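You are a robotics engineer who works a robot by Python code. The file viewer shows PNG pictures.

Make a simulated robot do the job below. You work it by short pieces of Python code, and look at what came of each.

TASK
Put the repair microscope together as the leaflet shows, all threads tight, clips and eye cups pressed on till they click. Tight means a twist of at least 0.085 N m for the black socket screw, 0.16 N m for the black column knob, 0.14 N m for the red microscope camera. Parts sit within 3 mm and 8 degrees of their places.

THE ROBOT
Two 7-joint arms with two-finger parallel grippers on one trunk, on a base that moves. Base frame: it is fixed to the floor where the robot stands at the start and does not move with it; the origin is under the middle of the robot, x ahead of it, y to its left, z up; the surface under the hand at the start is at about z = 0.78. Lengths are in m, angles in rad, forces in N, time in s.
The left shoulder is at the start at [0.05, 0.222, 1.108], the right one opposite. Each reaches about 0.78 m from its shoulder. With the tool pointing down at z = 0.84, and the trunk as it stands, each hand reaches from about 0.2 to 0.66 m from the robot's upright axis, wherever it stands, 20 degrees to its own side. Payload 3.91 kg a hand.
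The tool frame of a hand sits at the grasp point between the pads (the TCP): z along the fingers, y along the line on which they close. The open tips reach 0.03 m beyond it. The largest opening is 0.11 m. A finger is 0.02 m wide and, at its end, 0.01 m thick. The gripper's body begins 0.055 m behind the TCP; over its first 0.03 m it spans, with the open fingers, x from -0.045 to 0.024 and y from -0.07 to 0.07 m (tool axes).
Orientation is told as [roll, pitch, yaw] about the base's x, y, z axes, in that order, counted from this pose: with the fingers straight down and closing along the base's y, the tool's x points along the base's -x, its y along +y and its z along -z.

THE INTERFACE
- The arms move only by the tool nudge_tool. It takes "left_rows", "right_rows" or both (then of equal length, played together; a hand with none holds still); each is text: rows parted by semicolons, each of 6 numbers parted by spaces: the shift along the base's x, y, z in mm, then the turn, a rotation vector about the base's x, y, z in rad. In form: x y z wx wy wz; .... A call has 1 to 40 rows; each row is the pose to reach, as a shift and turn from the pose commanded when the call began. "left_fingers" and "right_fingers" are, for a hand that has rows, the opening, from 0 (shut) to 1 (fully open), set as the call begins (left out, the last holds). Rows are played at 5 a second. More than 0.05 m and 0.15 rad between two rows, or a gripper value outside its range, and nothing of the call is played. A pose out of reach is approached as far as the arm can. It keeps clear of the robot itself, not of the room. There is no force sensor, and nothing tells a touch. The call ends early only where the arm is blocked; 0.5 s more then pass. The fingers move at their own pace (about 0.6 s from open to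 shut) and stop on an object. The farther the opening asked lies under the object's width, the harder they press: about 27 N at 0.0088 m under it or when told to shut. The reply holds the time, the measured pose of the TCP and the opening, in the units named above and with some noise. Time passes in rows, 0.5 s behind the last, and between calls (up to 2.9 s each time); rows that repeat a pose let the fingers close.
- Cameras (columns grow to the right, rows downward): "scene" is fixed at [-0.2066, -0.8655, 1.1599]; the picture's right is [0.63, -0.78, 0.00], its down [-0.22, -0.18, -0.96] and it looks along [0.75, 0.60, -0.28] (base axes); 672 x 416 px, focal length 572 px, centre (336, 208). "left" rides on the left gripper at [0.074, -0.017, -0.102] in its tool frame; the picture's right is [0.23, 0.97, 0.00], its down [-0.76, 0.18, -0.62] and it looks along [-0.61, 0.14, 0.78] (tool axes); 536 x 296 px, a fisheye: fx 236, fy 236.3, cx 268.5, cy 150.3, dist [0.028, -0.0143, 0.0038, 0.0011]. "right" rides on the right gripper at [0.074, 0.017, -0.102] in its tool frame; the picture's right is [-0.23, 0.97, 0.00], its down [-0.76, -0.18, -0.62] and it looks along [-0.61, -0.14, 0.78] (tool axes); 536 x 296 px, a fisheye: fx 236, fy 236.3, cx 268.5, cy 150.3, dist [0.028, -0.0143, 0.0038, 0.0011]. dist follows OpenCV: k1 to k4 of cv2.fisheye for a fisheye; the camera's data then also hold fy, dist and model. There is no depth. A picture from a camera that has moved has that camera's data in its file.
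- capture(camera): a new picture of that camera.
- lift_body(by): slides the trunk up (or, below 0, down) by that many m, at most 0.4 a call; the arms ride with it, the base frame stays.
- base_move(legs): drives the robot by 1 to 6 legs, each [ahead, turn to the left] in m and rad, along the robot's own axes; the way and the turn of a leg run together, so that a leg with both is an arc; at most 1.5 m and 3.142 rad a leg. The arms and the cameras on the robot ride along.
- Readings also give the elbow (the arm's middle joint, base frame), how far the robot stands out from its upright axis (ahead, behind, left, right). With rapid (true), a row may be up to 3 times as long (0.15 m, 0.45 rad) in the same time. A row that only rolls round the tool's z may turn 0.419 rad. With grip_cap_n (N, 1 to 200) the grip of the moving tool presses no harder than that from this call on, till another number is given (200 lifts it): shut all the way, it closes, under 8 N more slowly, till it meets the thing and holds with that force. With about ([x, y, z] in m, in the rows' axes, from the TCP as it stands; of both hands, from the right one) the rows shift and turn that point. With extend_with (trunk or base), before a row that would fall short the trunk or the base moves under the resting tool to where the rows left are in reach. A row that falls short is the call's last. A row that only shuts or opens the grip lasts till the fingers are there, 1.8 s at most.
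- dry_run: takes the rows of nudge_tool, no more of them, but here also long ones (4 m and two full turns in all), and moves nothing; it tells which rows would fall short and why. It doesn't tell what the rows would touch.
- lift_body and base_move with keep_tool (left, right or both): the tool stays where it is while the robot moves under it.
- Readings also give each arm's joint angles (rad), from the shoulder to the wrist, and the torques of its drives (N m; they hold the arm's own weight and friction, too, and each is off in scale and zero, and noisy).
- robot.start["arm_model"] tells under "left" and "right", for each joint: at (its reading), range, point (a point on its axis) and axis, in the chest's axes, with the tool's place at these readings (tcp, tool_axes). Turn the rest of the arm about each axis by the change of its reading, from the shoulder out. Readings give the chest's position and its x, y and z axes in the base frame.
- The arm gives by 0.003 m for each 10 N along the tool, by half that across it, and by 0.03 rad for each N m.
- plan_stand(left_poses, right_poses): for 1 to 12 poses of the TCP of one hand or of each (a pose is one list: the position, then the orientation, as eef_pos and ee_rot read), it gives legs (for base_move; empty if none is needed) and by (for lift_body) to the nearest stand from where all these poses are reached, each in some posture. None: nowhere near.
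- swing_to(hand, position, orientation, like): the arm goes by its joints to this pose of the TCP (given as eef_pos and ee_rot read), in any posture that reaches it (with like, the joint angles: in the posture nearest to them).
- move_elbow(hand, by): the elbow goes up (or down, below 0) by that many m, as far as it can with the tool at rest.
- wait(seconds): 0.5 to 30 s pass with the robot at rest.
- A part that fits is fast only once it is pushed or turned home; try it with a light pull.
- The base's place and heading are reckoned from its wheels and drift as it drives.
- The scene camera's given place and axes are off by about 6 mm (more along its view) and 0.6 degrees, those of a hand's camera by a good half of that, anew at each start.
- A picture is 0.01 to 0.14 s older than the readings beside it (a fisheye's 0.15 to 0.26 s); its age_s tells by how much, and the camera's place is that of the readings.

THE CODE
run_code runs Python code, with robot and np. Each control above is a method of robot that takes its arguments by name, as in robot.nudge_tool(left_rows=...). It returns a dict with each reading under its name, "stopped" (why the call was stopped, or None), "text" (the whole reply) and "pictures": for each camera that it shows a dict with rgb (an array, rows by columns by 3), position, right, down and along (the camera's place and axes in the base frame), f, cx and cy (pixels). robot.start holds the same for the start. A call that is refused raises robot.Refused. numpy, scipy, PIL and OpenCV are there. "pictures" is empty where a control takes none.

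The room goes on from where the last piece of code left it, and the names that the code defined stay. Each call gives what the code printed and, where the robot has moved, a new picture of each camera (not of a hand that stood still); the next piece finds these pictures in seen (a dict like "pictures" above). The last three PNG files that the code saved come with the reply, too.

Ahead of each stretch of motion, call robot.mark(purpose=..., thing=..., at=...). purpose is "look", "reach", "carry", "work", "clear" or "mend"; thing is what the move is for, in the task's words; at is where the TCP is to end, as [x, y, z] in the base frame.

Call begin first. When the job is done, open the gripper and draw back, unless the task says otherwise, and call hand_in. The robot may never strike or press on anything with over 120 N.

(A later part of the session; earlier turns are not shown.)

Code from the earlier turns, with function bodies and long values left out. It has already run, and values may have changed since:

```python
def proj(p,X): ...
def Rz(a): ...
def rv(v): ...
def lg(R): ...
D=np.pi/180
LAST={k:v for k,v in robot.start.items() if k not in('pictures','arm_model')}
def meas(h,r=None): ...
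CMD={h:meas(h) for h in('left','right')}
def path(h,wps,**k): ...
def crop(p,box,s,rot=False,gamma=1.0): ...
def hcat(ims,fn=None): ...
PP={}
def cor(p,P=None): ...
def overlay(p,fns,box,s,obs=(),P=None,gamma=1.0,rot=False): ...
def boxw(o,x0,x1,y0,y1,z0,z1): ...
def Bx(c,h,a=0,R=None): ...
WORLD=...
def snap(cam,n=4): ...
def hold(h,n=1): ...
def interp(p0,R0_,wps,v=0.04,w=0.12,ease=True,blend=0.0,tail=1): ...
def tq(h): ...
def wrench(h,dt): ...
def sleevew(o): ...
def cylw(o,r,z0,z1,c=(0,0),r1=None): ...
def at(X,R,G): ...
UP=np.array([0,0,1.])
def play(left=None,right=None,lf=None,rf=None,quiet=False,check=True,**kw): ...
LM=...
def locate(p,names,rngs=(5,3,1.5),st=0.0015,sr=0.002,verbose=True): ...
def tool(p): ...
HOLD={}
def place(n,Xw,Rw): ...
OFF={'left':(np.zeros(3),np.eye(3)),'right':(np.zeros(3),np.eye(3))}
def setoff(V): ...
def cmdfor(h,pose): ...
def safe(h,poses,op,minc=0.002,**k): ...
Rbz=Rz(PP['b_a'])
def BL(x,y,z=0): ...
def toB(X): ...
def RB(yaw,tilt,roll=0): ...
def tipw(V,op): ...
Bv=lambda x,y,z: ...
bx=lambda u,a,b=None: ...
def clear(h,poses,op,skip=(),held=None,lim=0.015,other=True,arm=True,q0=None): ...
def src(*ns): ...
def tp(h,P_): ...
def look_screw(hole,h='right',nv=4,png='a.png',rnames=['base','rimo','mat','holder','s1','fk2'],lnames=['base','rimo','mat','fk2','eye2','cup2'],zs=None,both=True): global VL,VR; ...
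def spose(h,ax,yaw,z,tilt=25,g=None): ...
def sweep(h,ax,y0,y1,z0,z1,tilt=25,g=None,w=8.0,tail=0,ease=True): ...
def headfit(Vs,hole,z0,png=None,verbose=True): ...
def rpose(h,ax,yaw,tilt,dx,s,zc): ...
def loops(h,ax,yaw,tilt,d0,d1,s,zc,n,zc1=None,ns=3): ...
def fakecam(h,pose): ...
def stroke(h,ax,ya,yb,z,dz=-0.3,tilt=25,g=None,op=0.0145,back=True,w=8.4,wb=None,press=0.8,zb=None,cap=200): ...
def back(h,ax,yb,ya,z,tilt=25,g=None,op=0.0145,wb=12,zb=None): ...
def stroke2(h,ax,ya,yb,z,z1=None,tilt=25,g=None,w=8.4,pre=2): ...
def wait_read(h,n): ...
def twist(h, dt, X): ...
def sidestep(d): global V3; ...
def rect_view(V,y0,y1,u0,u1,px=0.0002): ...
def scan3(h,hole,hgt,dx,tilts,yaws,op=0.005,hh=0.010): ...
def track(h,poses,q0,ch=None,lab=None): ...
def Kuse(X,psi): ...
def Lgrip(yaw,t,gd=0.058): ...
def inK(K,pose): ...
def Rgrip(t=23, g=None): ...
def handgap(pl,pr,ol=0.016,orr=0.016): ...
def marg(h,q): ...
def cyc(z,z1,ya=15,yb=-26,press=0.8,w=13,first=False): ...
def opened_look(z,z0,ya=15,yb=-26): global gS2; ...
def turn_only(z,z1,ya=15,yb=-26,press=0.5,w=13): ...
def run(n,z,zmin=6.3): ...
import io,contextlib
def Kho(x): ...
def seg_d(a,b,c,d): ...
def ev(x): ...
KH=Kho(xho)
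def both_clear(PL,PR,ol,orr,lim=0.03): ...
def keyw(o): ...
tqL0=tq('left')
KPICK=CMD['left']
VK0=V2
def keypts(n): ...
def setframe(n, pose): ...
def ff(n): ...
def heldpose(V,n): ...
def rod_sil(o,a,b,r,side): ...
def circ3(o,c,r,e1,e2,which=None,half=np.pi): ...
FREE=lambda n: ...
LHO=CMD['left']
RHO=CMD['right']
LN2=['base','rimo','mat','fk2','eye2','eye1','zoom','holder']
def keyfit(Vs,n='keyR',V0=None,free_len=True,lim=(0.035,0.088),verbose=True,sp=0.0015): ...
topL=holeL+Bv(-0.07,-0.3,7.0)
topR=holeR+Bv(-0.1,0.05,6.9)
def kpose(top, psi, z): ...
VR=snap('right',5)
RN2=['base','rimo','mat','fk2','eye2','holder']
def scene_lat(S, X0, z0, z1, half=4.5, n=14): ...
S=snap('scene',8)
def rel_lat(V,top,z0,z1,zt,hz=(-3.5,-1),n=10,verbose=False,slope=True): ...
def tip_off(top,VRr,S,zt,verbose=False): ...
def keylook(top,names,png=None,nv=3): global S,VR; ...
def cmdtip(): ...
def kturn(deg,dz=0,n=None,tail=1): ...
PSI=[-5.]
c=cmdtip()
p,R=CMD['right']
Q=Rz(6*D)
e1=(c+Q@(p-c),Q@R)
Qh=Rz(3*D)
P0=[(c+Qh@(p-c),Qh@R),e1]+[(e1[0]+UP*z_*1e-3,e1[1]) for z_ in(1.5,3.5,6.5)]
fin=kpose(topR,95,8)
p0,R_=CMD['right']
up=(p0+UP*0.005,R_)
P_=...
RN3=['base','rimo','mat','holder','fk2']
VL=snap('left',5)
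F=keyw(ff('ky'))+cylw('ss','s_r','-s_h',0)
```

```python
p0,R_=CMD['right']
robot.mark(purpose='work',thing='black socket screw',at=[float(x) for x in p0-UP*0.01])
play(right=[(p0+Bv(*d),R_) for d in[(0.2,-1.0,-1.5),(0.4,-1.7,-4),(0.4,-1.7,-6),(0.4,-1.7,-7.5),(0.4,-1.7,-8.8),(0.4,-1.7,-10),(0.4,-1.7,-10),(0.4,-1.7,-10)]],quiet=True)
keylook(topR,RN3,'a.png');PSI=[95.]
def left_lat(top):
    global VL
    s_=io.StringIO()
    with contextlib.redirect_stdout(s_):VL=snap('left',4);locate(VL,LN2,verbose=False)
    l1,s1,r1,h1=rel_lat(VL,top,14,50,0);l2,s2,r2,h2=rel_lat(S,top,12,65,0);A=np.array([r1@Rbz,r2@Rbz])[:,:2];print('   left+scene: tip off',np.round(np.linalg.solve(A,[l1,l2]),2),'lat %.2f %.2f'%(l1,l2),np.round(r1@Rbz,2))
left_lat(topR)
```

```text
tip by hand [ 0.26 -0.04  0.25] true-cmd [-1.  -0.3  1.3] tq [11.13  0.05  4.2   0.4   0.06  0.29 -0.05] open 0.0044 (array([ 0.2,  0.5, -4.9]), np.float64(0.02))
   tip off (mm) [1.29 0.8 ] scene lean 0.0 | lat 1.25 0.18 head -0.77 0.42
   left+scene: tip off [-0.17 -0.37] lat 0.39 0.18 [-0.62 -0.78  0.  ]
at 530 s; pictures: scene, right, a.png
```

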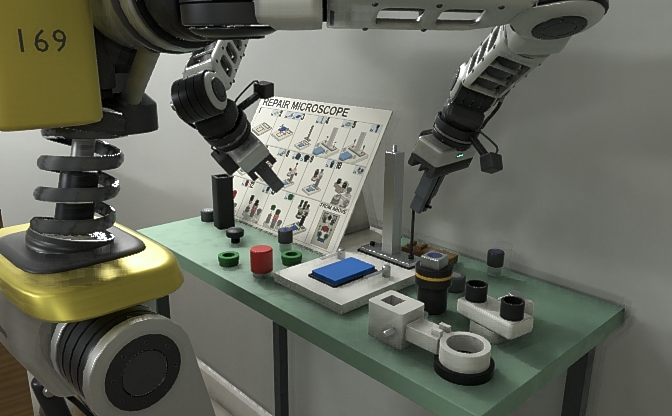

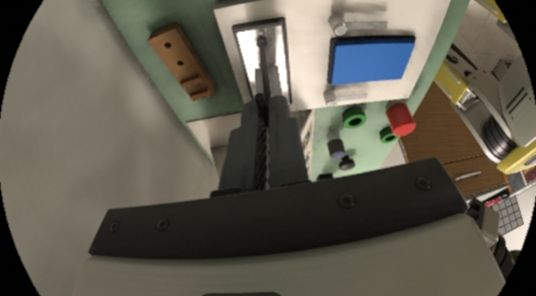

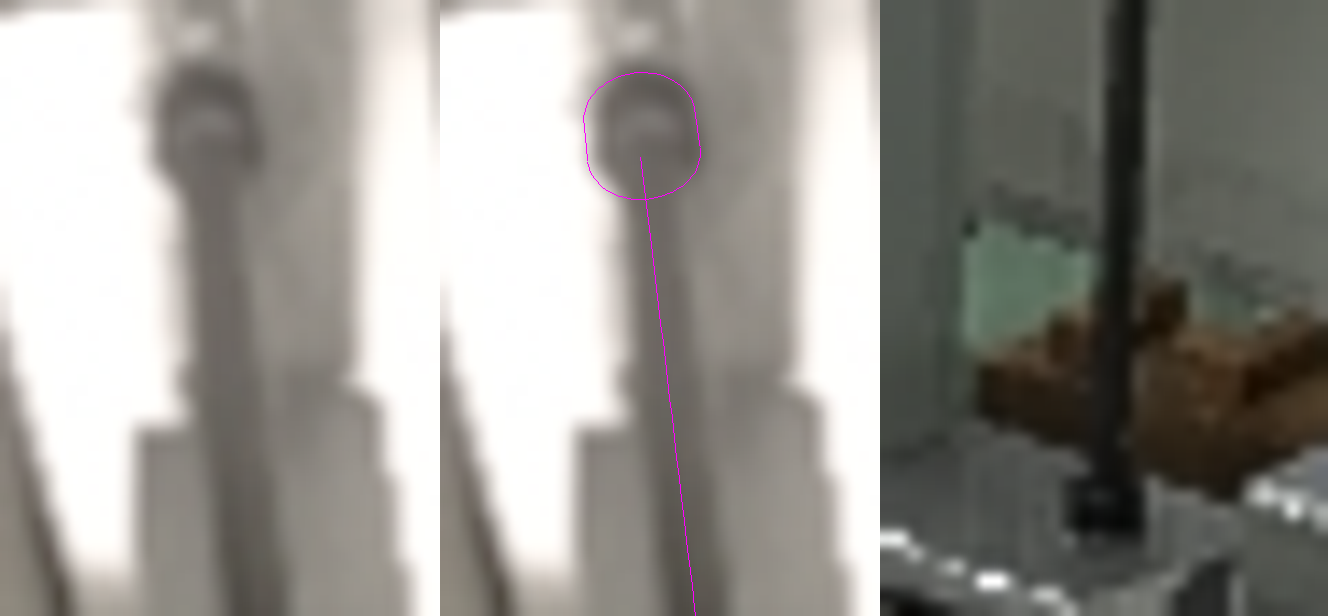

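```python
for i in range(10):
    kturn(6.5,tail=2);tk=keylook(topR,RN3,'a.png');left_lat(topR)
    if tk[2]<-0.9 or tq('right')[6]>0.09:break
```

```text
psi 88 yaw err -0.14 tip by hand [0.81 0.07 0.51] true-cmd [-0.9 -0.5  1.5] tq [11.13 -0.47  3.88  0.47  0.16  0.15 -0.11] open 0.0044 (array([-0.1,  0.6, -5.2]), np.float64(-0.055))
   tip off (mm) [0.26 0.3 ] scene lean 0.4 | lat 0.21 -0.07 head -0.33 0.43
   left+scene: tip off [-0.38 -0.21] lat 0.40 -0.07 [-0.62 -0.78  0.  ]
psi 82 yaw err 0.13 tip by hand [0.52 0.03 0.57] true-cmd [-1.4 -0.2  1.6] tq [10.88 -0.65  4.68 -0.16  0.09  0.18 -0.14] open 0.0044 (array([ 0.5,  0.4, -4.5]), np.float64(-0.068))
   tip off (mm) [0.37 0.42] scene lean 0.2 | lat 0.23 -0.10 head -0.38 0.41
   left+scene: tip off [-0.13  0.02] lat 0.07 -0.10 [-0.62 -0.78  0.  ]
psi 76 yaw err -0.04 tip by hand [0.41 0.46 0.6 ] true-cmd [-0.8  0.4  1.7] tq [11.   -0.52  4.3   0.56  0.02  0.35  0.  ] open 0.0044 (array([ 1. ,  1.3, -6. ]), np.float64(0.082))
   tip off (mm) [0.3  0.49] scene lean 0.4 | lat 0.09 -0.20 head -0.09 0.38
   left+scene: tip off [-0.01  0.25] lat -0.19 -0.20 [-0.62 -0.78  0.  ]
psi 69 yaw err 0.05 tip by hand [0.5  0.65 0.34] true-cmd [-1.2  0.4  1.4] tq [10.47 -0.91  4.14  0.38  0.21  0.18 -0.08] open 0.0044 (array([ 0.6,  1.3, -6.5]), np.float64(-0.018))
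   tip off (mm) [0.02 0.26] scene lean 0.2 | lat -0.11 -0.19 head 0.08 0.38
   left+scene: tip off [-0.11  0.16] lat -0.06 -0.19 [-0.62 -0.78  0.  ]
psi 62 yaw err 0.05 tip by hand [1.3  0.54 0.15] true-cmd [-0.3  0.3  1.2] tq [10.2  -0.9   4.26  0.15 -0.04  0.32 -0.06] open 0.0044 (array([ 2.1,  1.8, -7.9]), np.float64(0.026))
   tip off (mm) [0.74 0.85] scene lean 0.7 | lat 0.11 -0.20 head 0.08 0.37
   left+scene: tip off [-0.01  0.25] lat -0.19 -0.20 [-0.63 -0.78  0.  ]
psi 56 yaw err -0.00 tip by hand [ 0.8   0.64 -2.48] true-cmd [-0.8  0.7 -1.4] tq [11.86  0.21  5.44  0.48  0.17  0.32 -0.1 ] open 0.0044 (array([ 0.4,  0.2, -1.9]), np.float64(-0.041))
   tip off (mm) [-1.12 -0.94] scene lean -0.1 | lat -0.20 0.04 head 0.38 0.37
   left+scene: tip off [-0.58 -0.51] lat 0.76 0.04 [-0.62 -0.78  0.  ]
at 537 s; pictures: scene, right, a.png
```

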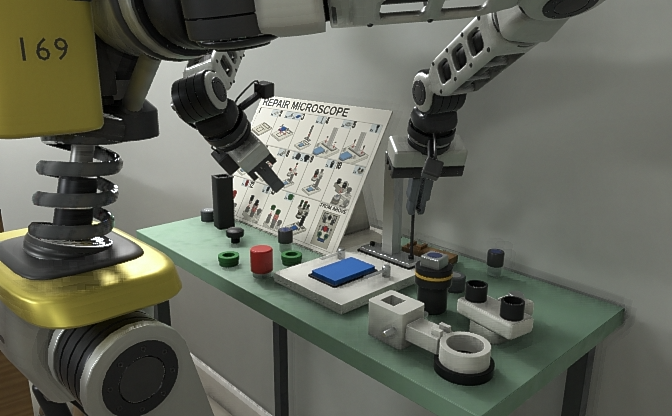

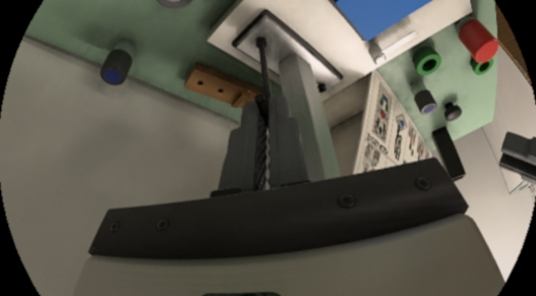

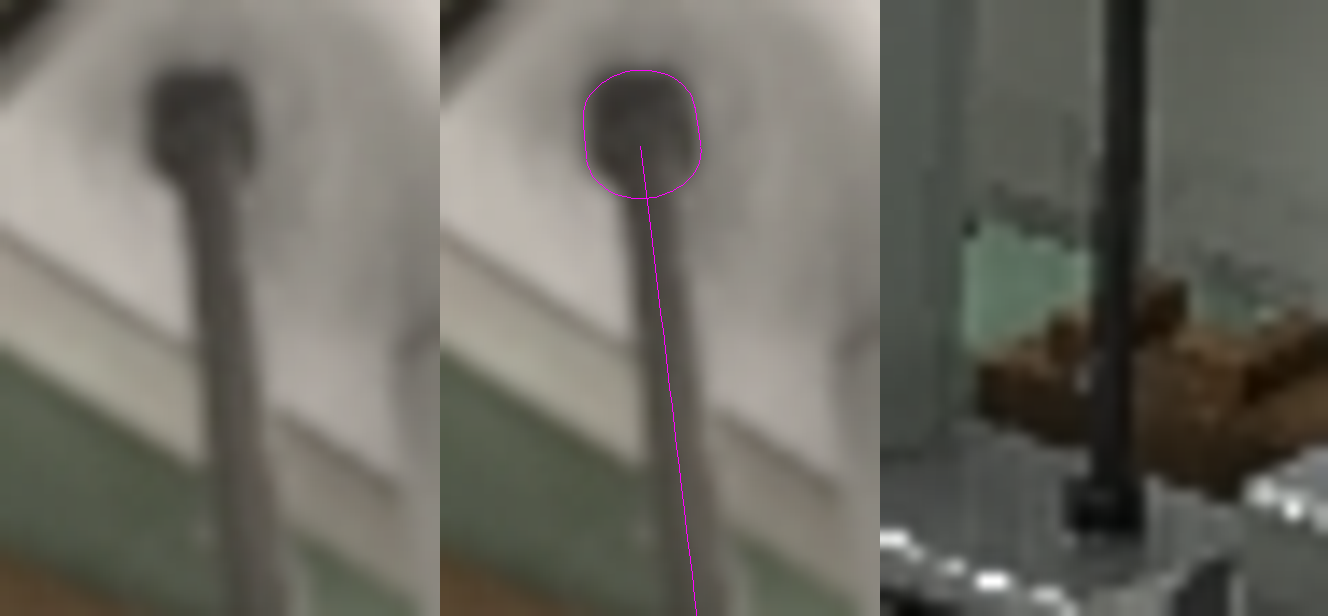

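```python
for i in range(10):
    kturn(3,dz=-1.2 if i==0 else 0,tail=1);tk=keylook(topR,RN3,'a.png')
    if tq('right')[6]>0.09 or tk[2]>-1.0:break
```

```text
psi 53 yaw err -0.05 tip by hand [ 0.73  0.4  -2.23] true-cmd [-1.   0.5  0.1] tq [11.23  0.25  5.    0.51 -0.04  0.23 -0.05] open 0.0044 (array([ 1.3,  0.4, -4. ]), np.float64(0.025))
   tip off (mm) [-0.42 -0.51] scene lean 0.3 | lat 0.06 0.14 head 0.03 0.37
psi 50 yaw err 0.28 tip by hand [ 1.15  0.07 -2.07] true-cmd [-0.6 -0.5  0.1] tq [11.19 -0.45  4.06  0.57  0.03 -0.14 -0.02] open 0.0044 (array([ 0.8, -0.4, -4.9]), np.float64(0.059))
   tip off (mm) [-1.88 -1.77] scene lean 0.5 | lat 0.02 0.20 head 0.39 0.36
psi 47 yaw err 0.13 tip by hand [ 1.29 -0.18 -2.05] true-cmd [-0.5 -0.5  0.2] tq [11.13  0.3   4.38  0.88 -0.03  0.19  0.05] open 0.0044 (array([ 1.3,  0.7, -5.1]), np.float64(0.124))
   tip off (mm) [-16.21 -13.43] scene lean 0.4 | lat -0.03 0.35 head 0.42 0.38
psi 44 yaw err 0.67 tip by hand [ 0.57  0.07 -2.14] true-cmd [-0.9 -0.4  0.1] tq [11.53  0.28  4.51  0.29  0.17  0.03  0.22] open 0.0045 (array([ 1.,  0., -4.]), np.float64(0.32))
   tip off (mm) [5.53 4.11] scene lean -0.2 | lat 0.04 0.25 head 0.30 0.40
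at 540 s; pictures: scene, right, a.png
```

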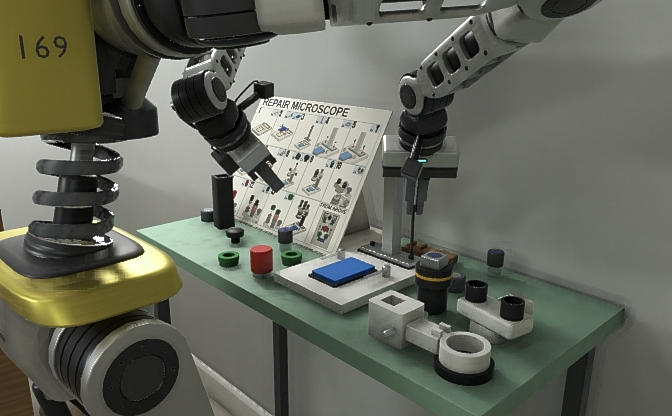

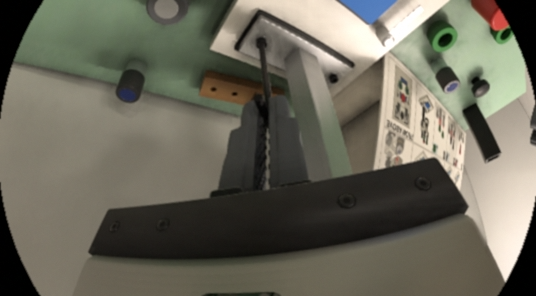

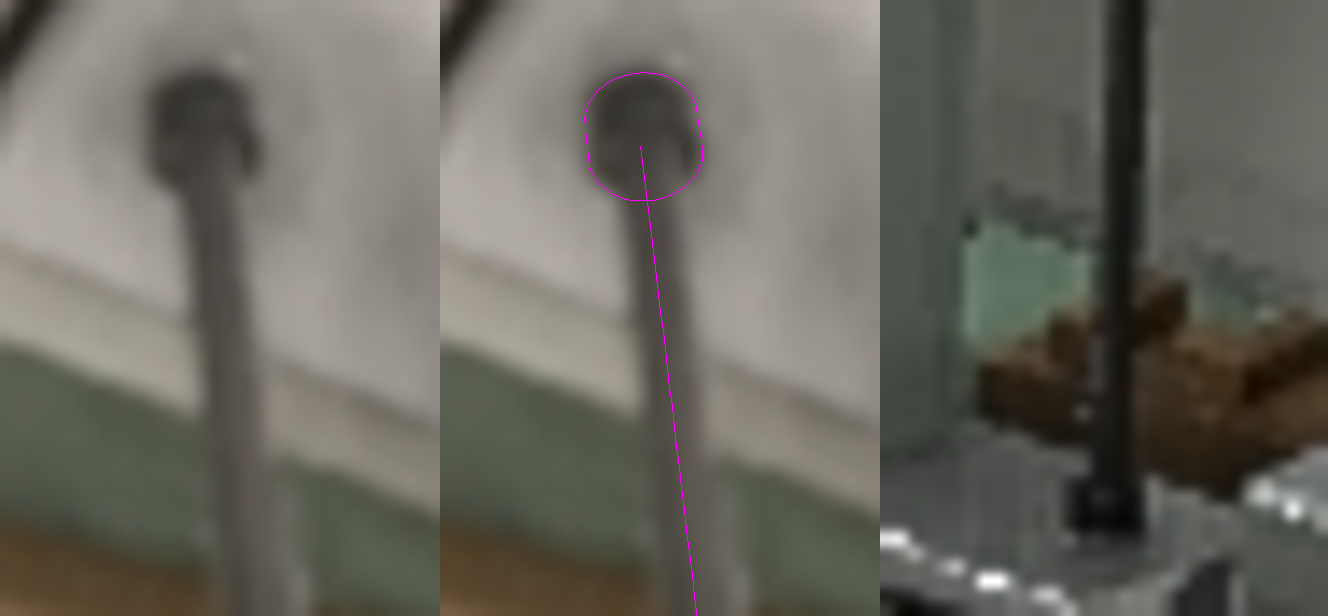

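```python
c=cmdtip();p,R=CMD['right'];Q=Rz(7*D);e1=(c+Q@(p-c),Q@R);Qh=Rz(3.5*D)
P0=[(c+Qh@(p-c),Qh@R),e1]+[(e1[0]+UP*z_*1e-3,e1[1]) for z_ in(1.5,3.5,6,9)]
wps=[(e1[0]+UP*0.016,e1[1]),cmdfor('right',kpose(topR+Bv(-30,5,0),30,40)),(BL(-0.04,0.03,0.205),RB(-40,10)),RHO]
P_=P0+interp(*P0[-1],wps,v=0.024,w=0.13,blend=0.012,tail=3)
safe('right',tp('right',P_)[5:],0.005,held=keypts('keyR'),lim=0.025,minc=0.002);assert both_clear([CMD['left']],P_,0.016,0.005)>0.012
robot.mark(purpose='carry',thing='hex key',at=[float(x) for x in RHO[0]])
play(right=P_)
VL=snap('left',4);VR=snap('right',4)
locate(VL,LN2);locate(VR,['base','rimo','mat','red','holder'])
O=keyfit([VR,VL]);Kn=ff('ky')(PP);F=keyw(ff('ky'));print(np.round((Kn[0]-KH[0])*1000,1),np.round(lg(Kn[1]@KH[1].T)/D,1))
hcat([overlay(VL,F,(200,0,400,130),4,gamma=0.7,obs=O),overlay(VR,F+tipw(VR,0.005),(210,15,330,145),4,gamma=0.6,obs=O)],'a.png')
```

```text
right 27 rows; near: held-scrR 5.6@0, finger-column 10.0@11, cam-otherhand 10.2@11, held-washR 10.7@0, held-column 12.3@0, held-base 20.6@0 | ik err 0.0000 margin 0.35 q_end [ 1.66  0.11 -1.79  1.21  2.11 -1.65  2.63]
two arms: hands 15@16, Lhand-Rarm 89@15, Rhand-Larm 75@19, arms 109@19
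right pos [ 0.5522 -0.2761  1.01  ] rpy(deg) [-25.9  -1.2 -95.8] open 0.0044 err mm [ 1.6  0.7 -0.5] deg [ 0.26 -0.09 -0.1 ] q [ 1.67  0.1  -1.8   1.2   2.13 -1.64  2.62]
v222 left exact [ 0.4406 -0.2116  0.9505] rpy [-24.37  38.89 147.81] err mm [-0.09  1.03  1.51] deg [-0.37  0.34  0.08] open 0.0155
v223 right exact [ 0.5506 -0.277   1.01  ] rpy [-25.97  -1.39 -95.64] err mm [ 0.06 -0.24 -0.57] deg [ 0.08 -0.    0.05] open 0.0044
n 235 mad px 0.24 v222_tx=-0.7(0.3) v222_rx=3.2(1.1) v222_ty=-2.1(0.3) v222_ry=3.5(1.0) v222_tz=-2.7(0.2) v222_rz=2.5(0.6)
n 184 mad px 0.25 v223_tx=-0.9(0.4) v223_rx=-0.1(1.3) v223_ty=-1.1(0.5) v223_ry=-0.1(1.3) v223_tz=-1.3(0.3) v223_rz=2.4(0.9)
n 43 mad px 0.29 ky_x=538.4(0.3) ky_y=-288.4(0.4) ky_z=987.4(0.5) ky_u=-0.9(3.3) ky_v=0.0(2.0) ky_w=-10.2(4.0) kL=92.2(0.7)
[ 0.2 -1.8 -1.3] [ 1.3  0.4 -0.2]
at 546 s; pictures: scene, right, a.png
```

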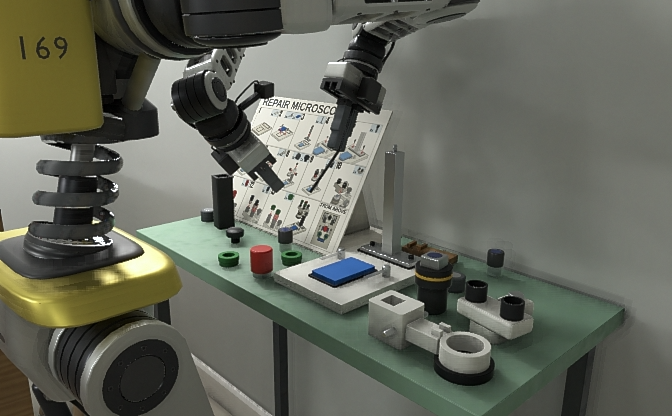

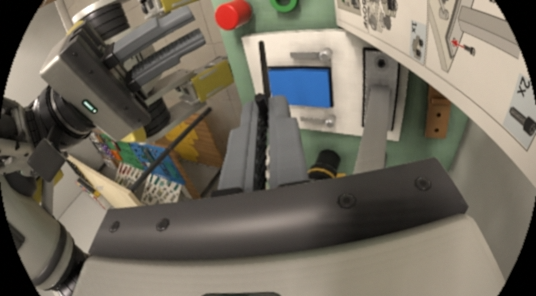

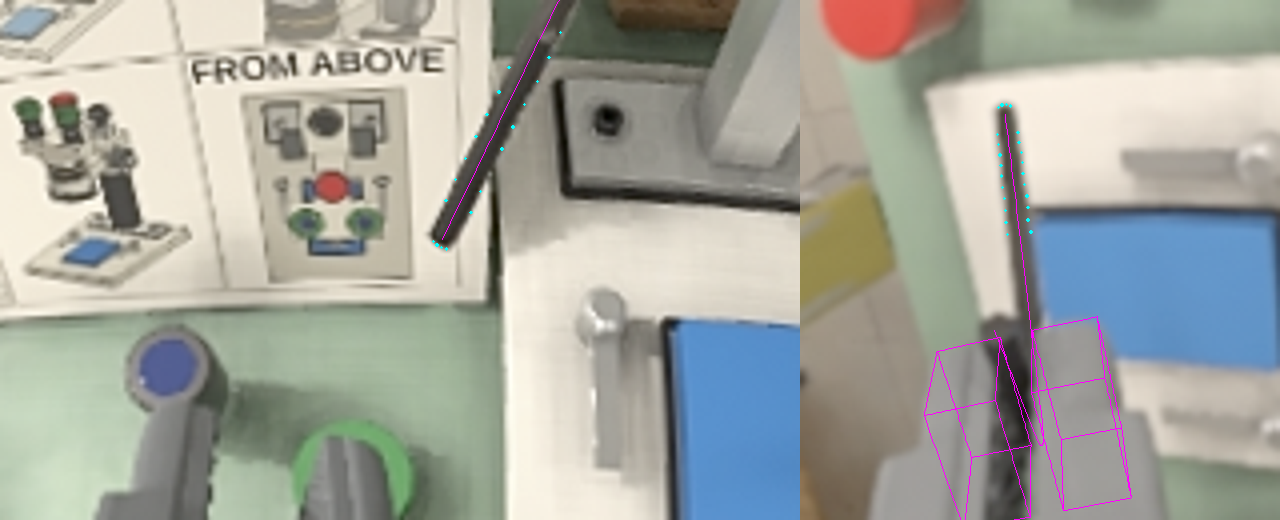

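```python
OFF['left']=(np.array([-0.0018,0.0003,-0.0011]),OFF['left'][1])
lho=place('keyL',*Kn);lho=(lho[0]-Kn[1][:,2]*0.001,lho[1]);c=cmdfor('left',lho)
print(np.round((c[0]-LHO[0])*1000,1),np.round(lg(c[1]@LHO[1].T)/D,1))
PL=path('left',[(c[0]-c[1][:,2]*0.024,c[1]),c],v=0.016,blend=0.008,tail=3)
assert both_clear(PL,[CMD['right']],0.016,0.005)>0.01
robot.mark(purpose='reach',thing='hex key',at=[float(x) for x in lho[0]])
play(left=PL)
VL=snap('left',4);VR=snap('right',4);locate(VL,LN2,verbose=False);locate(VR,['base','rimo','mat','red','holder'],verbose=False)
t,R=tool(VL);print('left - goal in key axes',np.round((t-lho[0])@Kn[1]*1000,1))
hcat([overlay(VL,F+tipw(VL,0.016),(215,30,325,140),5.5,gamma=0.7),overlay(VR,F+tipw(VL,0.016),(210,15,310,125),5.5,gamma=0.6)],'a.png')
```

```text
[ 1.   0.4 -0.4] [ 1.3 -0.1 -0.9]
two arms: hands 26@7, Lhand-Rarm 95@6, Rhand-Larm 91@10, arms 137@7
left pos [ 0.4948 -0.2586  0.9534] rpy(deg) [-26.2  38.3 145.9] open 0.0155 err mm [-1.1  2.6  0.9] deg [-0.12  0.08  0.17] q [ 1.7   0.01 -2.1   2.14 -2.3   1.66  1.95]
v224 left exact [ 0.4964 -0.2594  0.9541] rpy [-26.15  38.33 145.89] err mm [0.45 1.81 1.63] deg [-0.18  0.12  0.13] open 0.0155
v225 right exact [ 0.5507 -0.2772  1.0099] rpy [-25.95  -1.39 -95.63] err mm [ 0.12 -0.37 -0.58] deg [ 0.08 -0.02  0.07] open 0.0044
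left - goal in key axes [1.1 0.5 0.3]
at 548 s; pictures: scene, left, a.png
```

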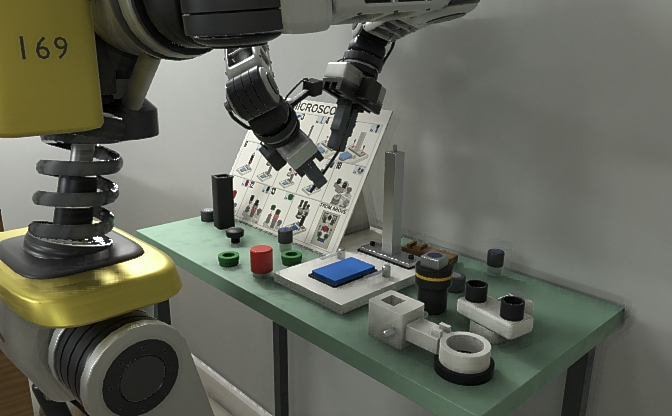

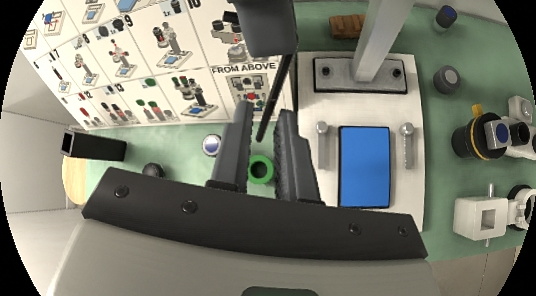

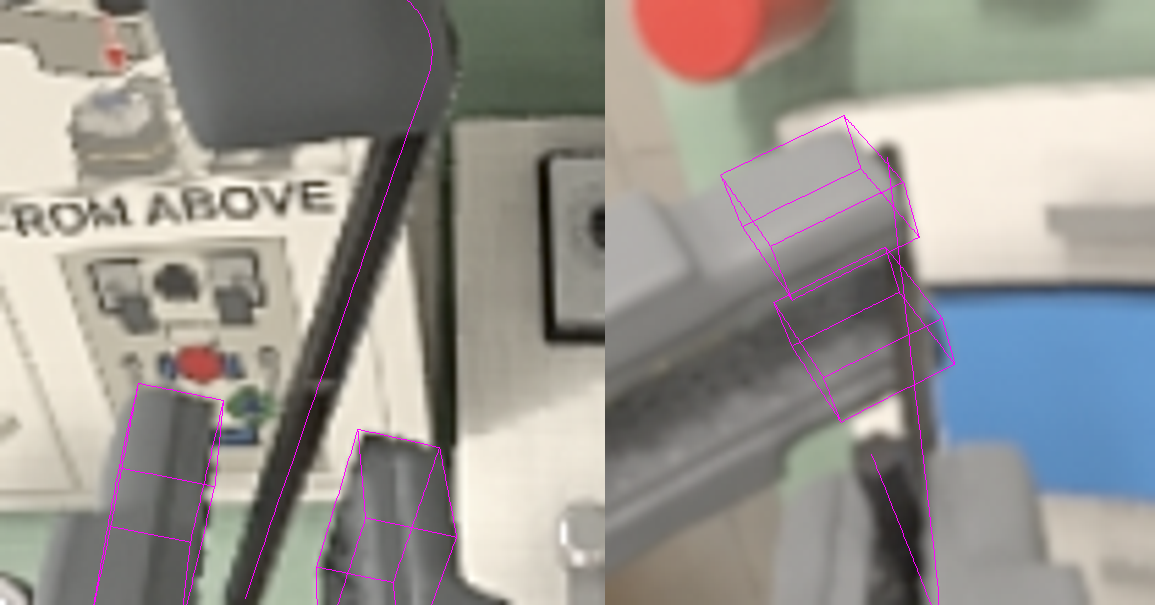

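```python
play(left=hold('left',1),lf=0,grip_cap_n=200);assert 0.0035<LAST['left_opening']<0.0065
p0,R_=CMD['right']
robot.mark(purpose='clear',thing='hex key',at=[float(x) for x in p0-R_[:,2]*0.035])
play(right=hold('right',2)+path('right',[(p0-R_[:,2]*0.035,R_)],v=0.015,tail=1),rf=0.02/0.11)
VL=snap('left',4);locate(VL,LN2,verbose=False);setframe('ky',heldpose(VL,'keyL'))
hcat([overlay(VL,F,(200,0,330,140),5.5,gamma=0.7)],'a.png');print(LAST['left_opening'])
```

```text
left pos [ 0.4947 -0.2586  0.9533] rpy(deg) [-26.2  38.3 145.9] open 0.0047 err mm [-1.2  2.6  0.8] deg [-0.12  0.08  0.17] q [ 1.7   0.01 -2.1   2.14 -2.3   1.66  1.95]
right pos [ 0.5662 -0.277   1.0422] rpy(deg) [-26.   -1.2 -95.8] open 0.0205 err mm [0.3 0.5 0.2] deg [ 0.27 -0.04 -0.1 ] q [ 1.71  0.07 -1.77  1.11  2.15 -1.73  2.58]
v226 left exact [ 0.4963 -0.2594  0.9541] rpy [-26.14  38.32 145.89] err mm [0.42 1.81 1.63] deg [-0.18  0.13  0.12] open 0.0047
0.0047
at 551 s; pictures: scene, right, left, a.png
```

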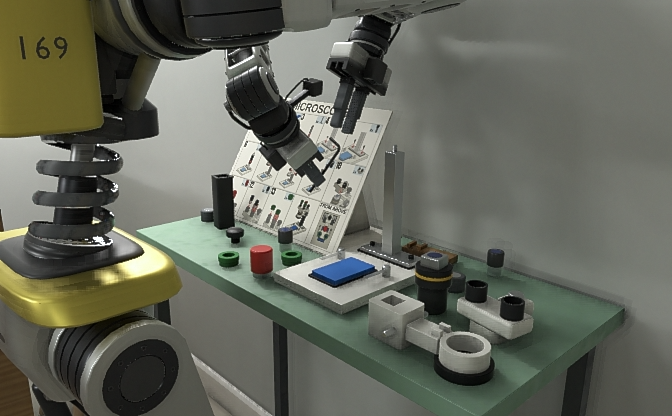

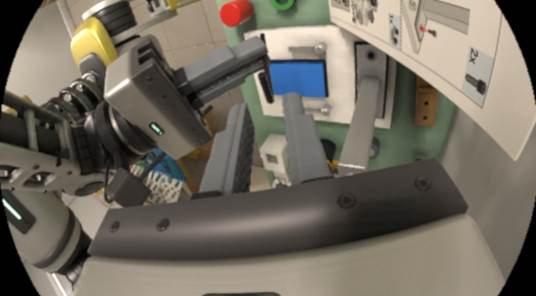

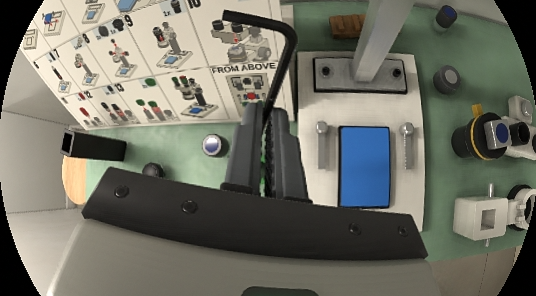

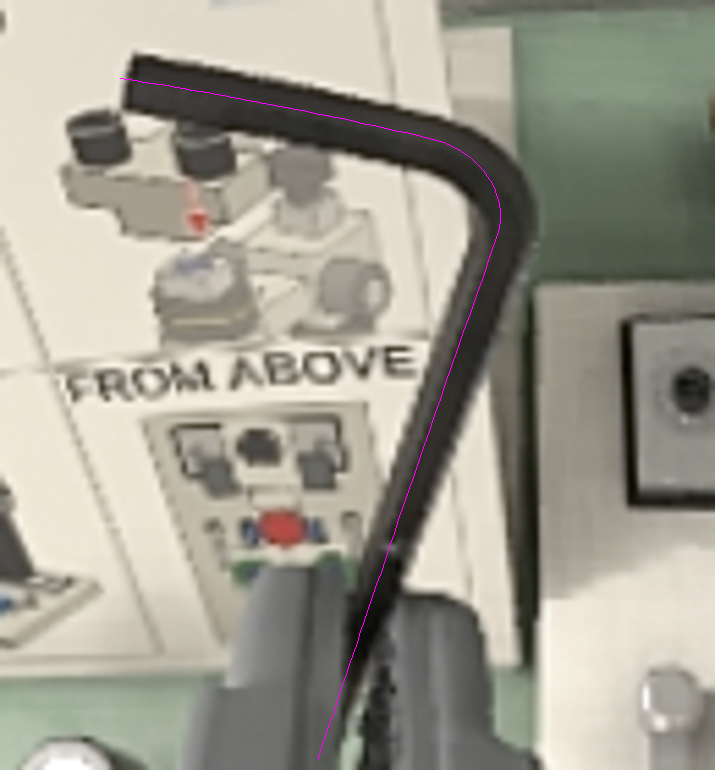

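```python
fin=(KPICK[0]+Bv(3,0,1.5),KPICK[1]);p0,R_=CMD['left'];above=(fin[0]+Bv(10,-4,55),fin[1])
mid=(p0+(above[0]-p0)*0.55+Bv(0,15,15),rv(lg(above[1]@R_.T)*0.55)@R_)
PL=path('left',[mid,above,(fin[0]+UP*0.012,fin[1])],v=0.025,w=0.12,blend=0.02,tail=0);PL=PL[:-1]+[(fin[0]+UP*z_*1e-3,fin[1]) for z_ in(9,5.5,3,1.2,0,0)]
Rw=(BL(-0.178,-0.225,0.105),RB(88,0))
PR=hold('right',2)+path('right',[(BL(-0.07,-0.04,0.26),RB(-20,8)),(BL(-0.15,-0.18,0.2),RB(55,4)),Rw],v=0.03,w=0.14,blend=0.03)
safe('left',PL,0.005,held=keypts('keyL'),lim=0.02,skip=('table',),other=False);safe('right',PR,0.05,other=False,lim=0.03);assert both_clear(PL,PR,0.005,0.05)>0.015
robot.mark(purpose='carry',thing='hex key',at=[float(x) for x in fin[0]])
play(left=PL,right=PR,rf=0.05/0.11);print(tq('left'),wrench('left',tq('left')-tqL0))
VL=snap('left',3)
hcat([crop(VK0,(205,0,315,150),5,gamma=0.7),crop(VL,(205,0,315,150),5,gamma=0.7)],'a.png')
```

```text
left 22 rows; near:  | ik err 0.0000 margin 0.10 q_end [ 1.12  0.8  -2.    2.21 -2.31  1.58  0.01]
right 28 rows; near:  | ik err 0.0000 margin 0.13 q_end [ 1.1   1.43 -1.56  2.34  1.2  -1.3  -0.53]
two arms: hands 35@2, Lhand-Rarm 120@0, Rhand-Larm 100@0, arms 158@0
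left pos [ 0.4047 -0.0343  0.8116] rpy(deg) [  0.1 -21.   81.5] open 0.0047 err mm [-1.7  2.   1.8] deg [ 0.   -0.09  0.3 ] q [ 1.29  0.74 -2.19  2.23 -2.25  1.48  0.11]
right pos [ 0.378  -0.5578  0.903 ] rpy(deg) [-0.1 -0.1 79.9] open 0.0505 err mm [-0.4  1.3  0.5] deg [ 0.09 -0.13  0.33] q [ 1.55  1.42 -2.02  2.35  1.22 -1.24 -0.52]
[11.18  0.49  3.57  3.06 -0.01  0.32  0.12] [-0.2  0.1 -1.3]
v227 left exact [ 0.4047 -0.034   0.8125] rpy [  0.04 -21.06  81.44] err mm [-1.67  2.26  2.62] deg [ 0.09 -0.12  0.2 ] open 0.0047
at 557 s; pictures: scene, right, left, a.png
```

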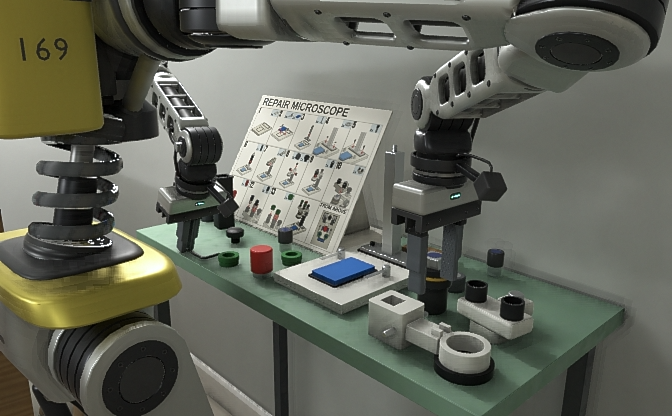

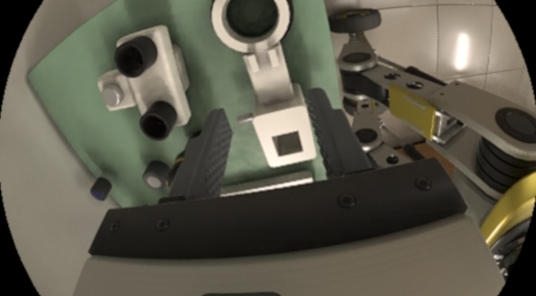

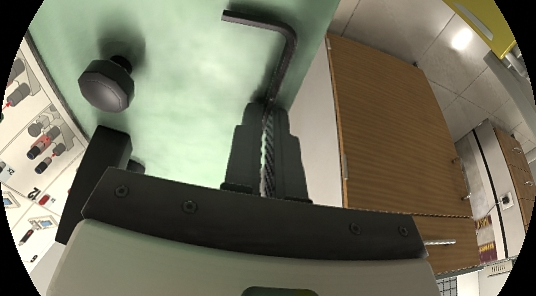

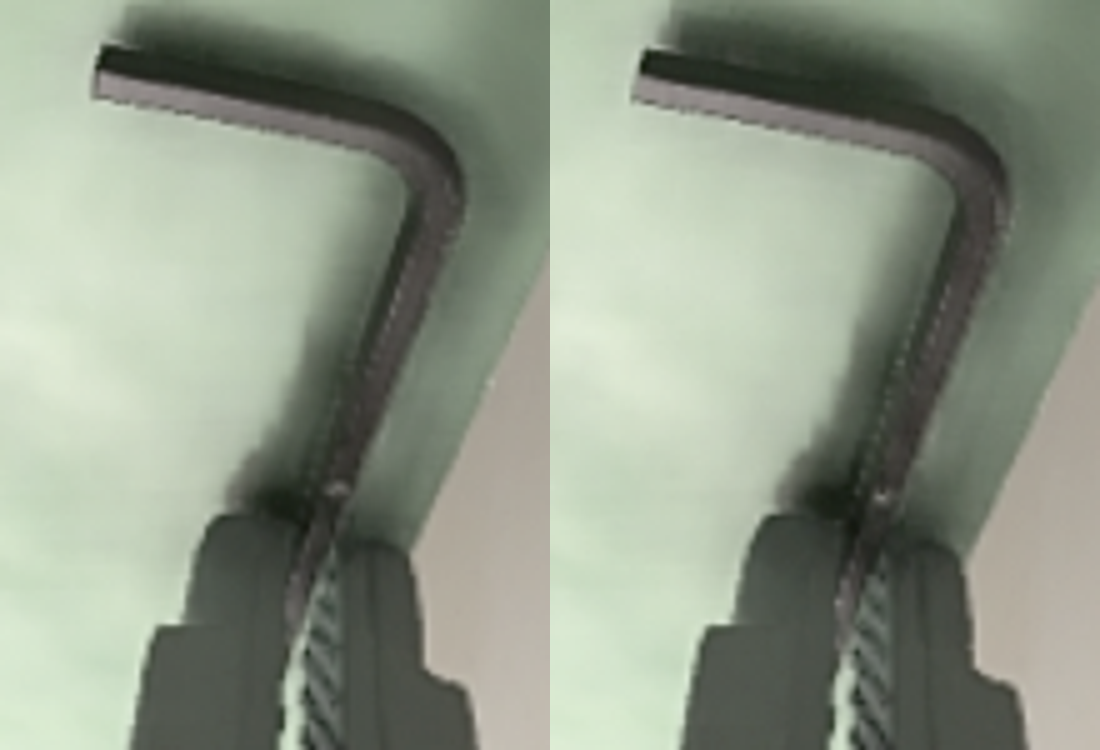

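```python
SL0=(np.array([PP['sl_x'],PP['sl_y'],0.780]),PP['sl_a']);psl=(PP['sl_a']-PP['b_a'])/D;print(toB(SL0[0]),psl)
gSl=np.array([0,0,0.016]);Hg=0.110-0.015
for tau in(0,8,15,22):
    print('tau',tau)
    track('left',[at(SL0[0]+UP*(Hg+0.05),RB(psl,tau),gSl),at(SL0[0]+UP*Hg,RB(psl,tau),gSl),at(BL(-0.07,0.2,0.2+Hg),RB(0,tau),gSl),at(BL(0,0,0.208+Hg),RB(0,tau),gSl),at(BL(0,0,0.12+Hg),RB(0,tau),gSl),at(BL(0,0,0.008+Hg),RB(0,42),gSl)],LAST['left_joint angles'])
for tau in(30,34,38,42):
    for zb in(0.008,0.016,0.024):
        print(tau,zb,end=' ');clear('left',[at(BL(0,0,zb+Hg),RB(0,tau),gSl)],0.036,arm=False,other=False,lim=0.02)
```

```text
[-0.0954  0.3836 -0.0175] -11.438264022190289
tau 0
   0 [ 1.47  1.22 -1.7   2.   -1.69  1.39 -2.59] err 0.0000 margin 0.42 elbow [-0.31  0.56  0.39]
   1 [ 1.27  1.19 -1.63  1.94 -1.8   1.3  -2.59] err 0.0000 margin 0.42 elbow [-0.31  0.56  0.36]
   2 [ 1.95  0.65 -1.7   1.88 -1.25  1.57 -1.96] err 0.0000 margin 0.43 elbow [-0.2   0.46  0.49]
   3 [ 1.9  -0.09 -1.7   1.08 -1.21  1.59 -2.02] err 0.0000 margin 0.31 elbow [-0.14  0.25  0.5 ]
   4 [ 1.71 -0.07 -1.72  1.16 -1.38  1.49 -1.97] err 0.0000 margin 0.33 elbow [-0.13  0.26  0.44]
   5 [ 1.53 -0.07 -2.03  1.63 -2.4   1.32 -1.18] err 0.0000 margin 0.34 elbow [-0.13  0.26  0.38]
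tau 8
   0 [ 1.44  1.31 -1.68  2.1  -1.8   1.27 -2.55] err 0.0000 margin 0.41 elbow [-0.34  0.57  0.39]
   1 [ 1.21  1.27 -1.59  2.04 -1.92  1.18 -2.54] err 0.0000 margin 0.46 elbow [-0.33  0.57  0.37]
   2 [ 1.95  0.69 -1.68  2.   -1.38  1.53 -1.88] err 0.0000 margin 0.48 elbow [-0.21  0.47  0.49]
   3 [ 1.93 -0.04 -1.7   1.25 -1.32  1.51 -1.91] err 0.0000 margin 0.36 elbow [-0.14  0.26  0.5 ]
   4 [ 1.74 -0.03 -1.73  1.31 -1.5   1.41 -1.84] err 0.0000 margin 0.37 elbow [-0.13  0.27  0.45]
   5 [ 1.53 -0.07 -2.03  1.63 -2.4   1.32 -1.18] err 0.0000 margin 0.34 elbow [-0.13  0.26  0.38]
tau 15
   0 [ 1.4   1.39 -1.67  2.18 -1.91  1.15 -2.52] err 0.0000 margin 0.33 elbow [-0.36  0.58  0.39]
   1 [ 1.14  1.34 -1.56  2.11 -2.04  1.06 -2.49] err 0.0000 margin 0.40 elbow [-0.35  0.57  0.37]
   2 [ 1.95  0.72 -1.67  2.1  -1.5   1.5  -1.8 ] err 0.0000 margin 0.41 elbow [-0.21  0.48  0.49]
   3 [ 1.95 -0.01 -1.71  1.37 -1.43  1.45 -1.81] err 0.0000 margin 0.39 elbow [-0.15  0.27  0.51]
   4 [ 1.76 -0.01 -1.76  1.43 -1.62  1.37 -1.73] err 0.0000 margin 0.39 elbow [-0.13  0.28  0.45]
   5 [ 1.53 -0.07 -2.03  1.63 -2.4   1.32 -1.18] err 0.0000 margin 0.34 elbow [-0.13  0.26  0.38]
tau 22
   0 [ 1.34  1.46 -1.66  2.25 -2.04  1.03 -2.47] err 0.0000 margin 0.27 elbow [-0.38  0.58  0.39]
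   1 [ 1.04  1.4  -1.52  2.17 -2.19  0.93 -2.42] err 0.0000 margin 0.34 elbow [-0.37  0.58  0.37]
   2 [ 1.95  0.74 -1.66  2.2  -1.63  1.48 -1.72] err 0.0000 margin 0.31 elbow [-0.21  0.48  0.49]
   3 [ 1.97  0.01 -1.72  1.48 -1.55  1.41 -1.7 ] err 0.0000 margin 0.41 elbow [-0.15  0.28  0.52]
   4 [ 1.77  0.   -1.79  1.53 -1.75  1.34 -1.61] err 0.0000 margin 0.41 elbow [-0.13  0.28  0.46]
   5 [ 1.53 -0.07 -2.03  1.63 -2.4   1.32 -1.18] err 0.0000 margin 0.34 elbow [-0.13  0.26  0.38]
30 0.008 left 1 rows; near: body-column -1.5@0, finger-column 5.7@0 
30 0.016 left 1 rows; near: body-column -0.3@0, finger-column 5.7@0 
30 0.024 left 1 rows; near: body-column 5.0@0, finger-column 5.7@0 
34 0.008 left 1 rows; near: body-column 1.2@0, finger-column 5.7@0 
34 0.016 left 1 rows; near: body-column 1.4@0, finger-column 5.7@0 
34 0.024 left 1 rows; near: finger-column 5.7@0, body-column 7.5@0 
38 0.008 left 1 rows; near: body-column 3.3@0, finger-column 5.7@0 
38 0.016 left 1 rows; near: finger-column 5.7@0, body-column 7.2@0 
38 0.024 left 1 rows; near: finger-column 5.7@0, body-column 10.5@0 
42 0.008 left 1 rows; near: finger-column 5.7@0, body-column 6.2@0 
42 0.016 left 1 rows; near: finger-column 5.7@0, body-column 12.1@0 
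42 0.024 left 1 rows; near: finger-column 5.7@0, body-column 14.8@0
at 557 s; pictures: none, as the robot has not moved
```

```python
WORLD['key']=[Bx([0.404,-0.046,0.7825],(0.003,0.046,0.003),-0.147),Bx([0.414,-0.094,0.7825],(0.017,0.003,0.003),-0.147)]
Rsl=RB(psl,8);fin=at(SL0[0]+UP*Hg,Rsl,gSl);OFF['left']=(np.array([-0.0012,0.0005,0.0008]),np.eye(3))
p0,R_=CMD['left']
robot.mark(purpose='clear',thing='hex key',at=[float(x) for x in p0+UP*0.02])
play(left=hold('left',2)+[(p0+UP*z_*1e-3,R_) for z_ in(3,10,20)],lf=0.016/0.11,quiet=True)
PL=path('left',[(p0+Bv(15,20,70),RB(70,16)),(BL(-0.16,0.365,0.15),RB(20,10)),cmdfor('left',(fin[0]+UP*0.042,fin[1]))],v=0.03,w=0.14,blend=0.02,tail=3)
safe('left',PL,0.056,lim=0.02,minc=0.005)
robot.mark(purpose='reach',thing='black sleeve',at=[float(x) for x in fin[0]])
play(left=PL,lf=0.056/0.11)
VL=snap('left',4);print([k for k in LM]);locate(VL,['fk1','eye1','cup1','cup2','red','base'],rngs=(4,2.5,1.5))
hcat([overlay(VL,boxw('sl','-sl_w','sl_w','-sl_w','sl_w',0,'sl_h')+sleevew('sl'),(130,0,400,190),4.5,gamma=0.6)],'a.png')
```

```text
left 18 rows; near: finger-sleeve 13.7@12 | ik err 0.0000 margin 0.05 q_end [ 1.28  1.3  -1.53  2.09 -1.84  1.28 -2.56]
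left pos [0.5473 0.0335 0.9327] rpy(deg) [  0.3  -8.3 -19.5] open 0.0555 err mm [-1.4  2.5  0.7] deg [ 0.18 -0.33  0.4 ] q [ 1.73  1.28 -2.05  2.1  -1.79  1.15 -2.51]
v228 left exact [0.5482 0.0333 0.9326] rpy [  0.32  -8.31 -19.52] err mm [-0.54  2.31  0.55] deg [ 0.19 -0.4   0.42] open 0.0555
['base', 'mat', 'cup1', 'cup2', 'eye1', 'eye2', 'zoom', 'fk1', 'fk2', 'red', 'holder', 'rimo']
n 98 mad px 0.11 v228_tx=-0.1(0.4) v228_rx=0.1(0.8) v228_ty=-1.6(0.3) v228_ry=0.4(1.5) v228_tz=0.1(0.2) v228_rz=-0.6(0.6)
at 562 s; pictures: scene, left, a.png
```

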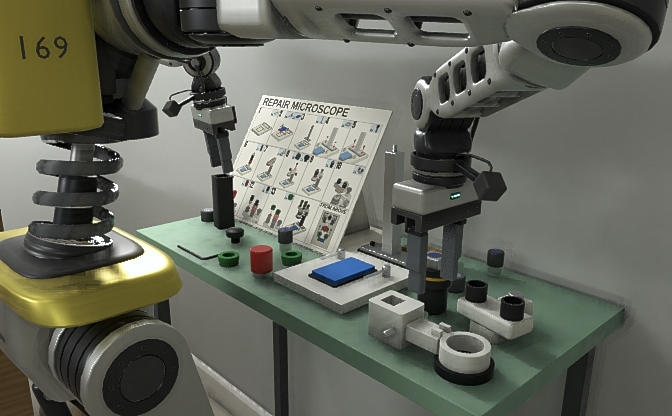

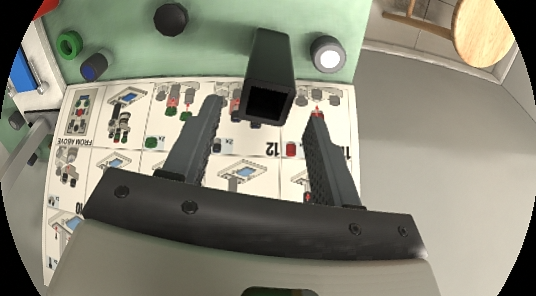

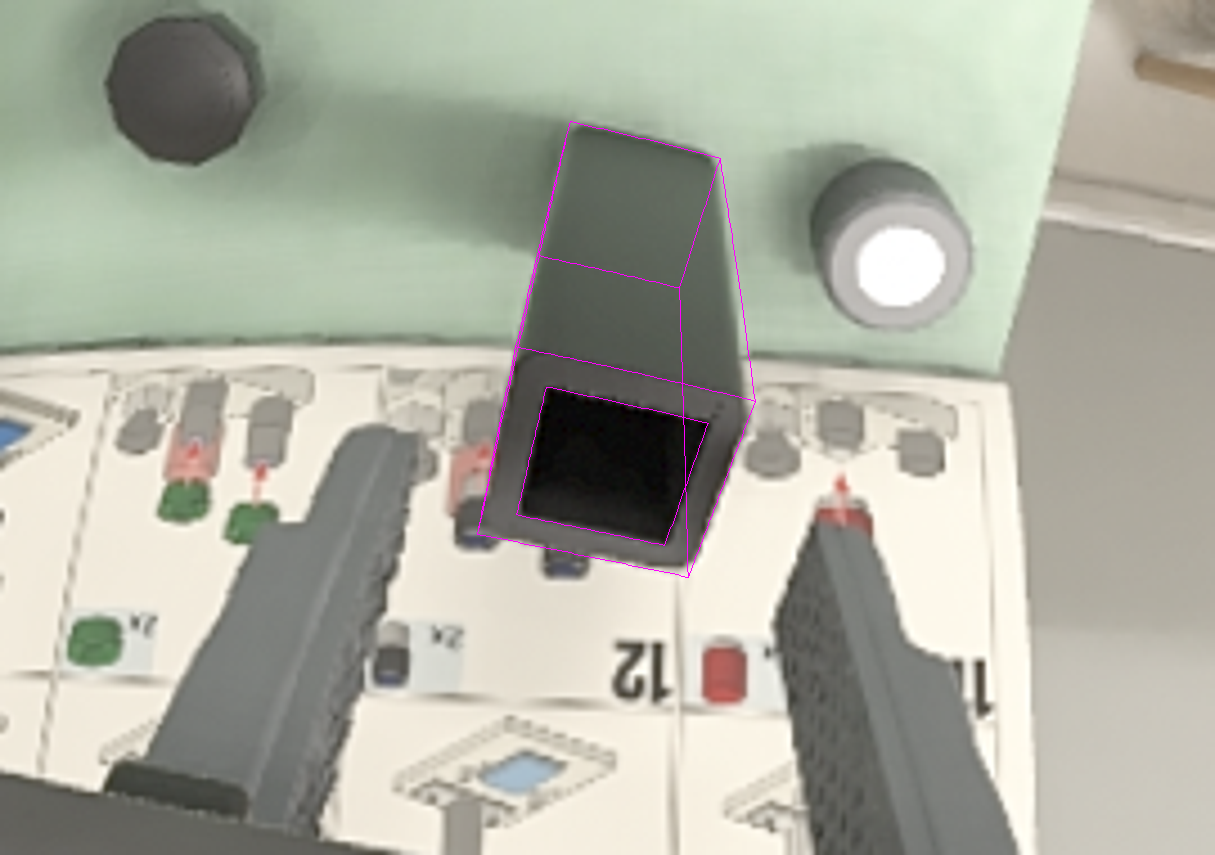

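```python
setoff(VL);print(OFF['left'][0]*1000,np.round(lg(OFF['left'][1])/D,2));VS0=VL
fin=at(np.array([PP['sl_x'],PP['sl_y'],PP['sl_z']+Hg]),Rsl,gSl)
play(left=path('left',[cmdfor('left',fin)],v=0.014,tail=2),lf=0.046/0.11)
V=snap('left',3);locate(V,['fk1','eye1','cup1','cup2','red','base'],rngs=(4,2.5,1.5));t,R=tool(V);e=(t-fin[0])@Rz(PP['sl_a']);print('hand - goal',np.round(e*1000,1),np.round(lg(R@fin[1].T)/D,2))
assert abs(e[1])<0.002
play(left=hold('left',1),lf=0,grip_cap_n=200)
V2=snap('left',4);locate(V2,['fk1','eye1','cup1','cup2','red','base'],rngs=(4,2.5,1.5))
Fs=boxw('sl','-sl_w','sl_w','-sl_w','sl_w',0,'sl_h')+sleevew('sl')
hcat([overlay(V,Fs,(200,20,340,190),4.5,gamma=0.6),overlay(V2,Fs,(200,20,340,190),4.5,gamma=0.6)],'a.png')
```

```text
[-0.6706  0.6166  0.5971] [ 0.2  -0.37  0.38]
left pos [0.5479 0.0333 0.8924] rpy(deg) [ -0.2  -8.  -19.9] open 0.0458 err mm [-0.3  2.4  1.2] deg [-0.   -0.26  0.31] q [ 1.63  1.24 -2.08  2.04 -1.86  1.04 -2.5 ]
v229 left exact [0.549  0.032  0.8932] rpy [ -0.2   -8.12 -19.91] err mm [0.83 1.15 1.9 ] deg [-0.03 -0.42  0.34] open 0.0458
n 92 mad px 0.13 v229_tx=-0.7(0.3) v229_rx=1.5(0.9) v229_ty=-0.6(0.3) v229_ry=1.3(1.5) v229_tz=-0.7(0.2) v229_rz=-0.8(0.6)
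hand - goal [0.6 0.2 0.5] [-0.14  0.02 -0.09]
left pos [0.5478 0.0332 0.8926] rpy(deg) [ -0.1  -7.7 -19.9] open 0.0353 err mm [-0.4  2.3  1.4] deg [ 0.18 -0.09  0.38] q [ 1.63  1.23 -2.08  2.04 -1.85  1.05 -2.5 ]
v230 left exact [0.5477 0.0331 0.8931] rpy [ -0.06  -7.74 -19.92] err mm [-0.47  2.18  1.86] deg [ 0.23 -0.1   0.35] open 0.0353
n 91 mad px 0.13 v230_tx=0.9(0.3) v230_rx=0.9(0.9) v230_ty=-1.6(0.3) v230_ry=1.2(1.5) v230_tz=-1.0(0.2) v230_rz=-1.0(0.6)
at 565 s; pictures: scene, left, a.png
```

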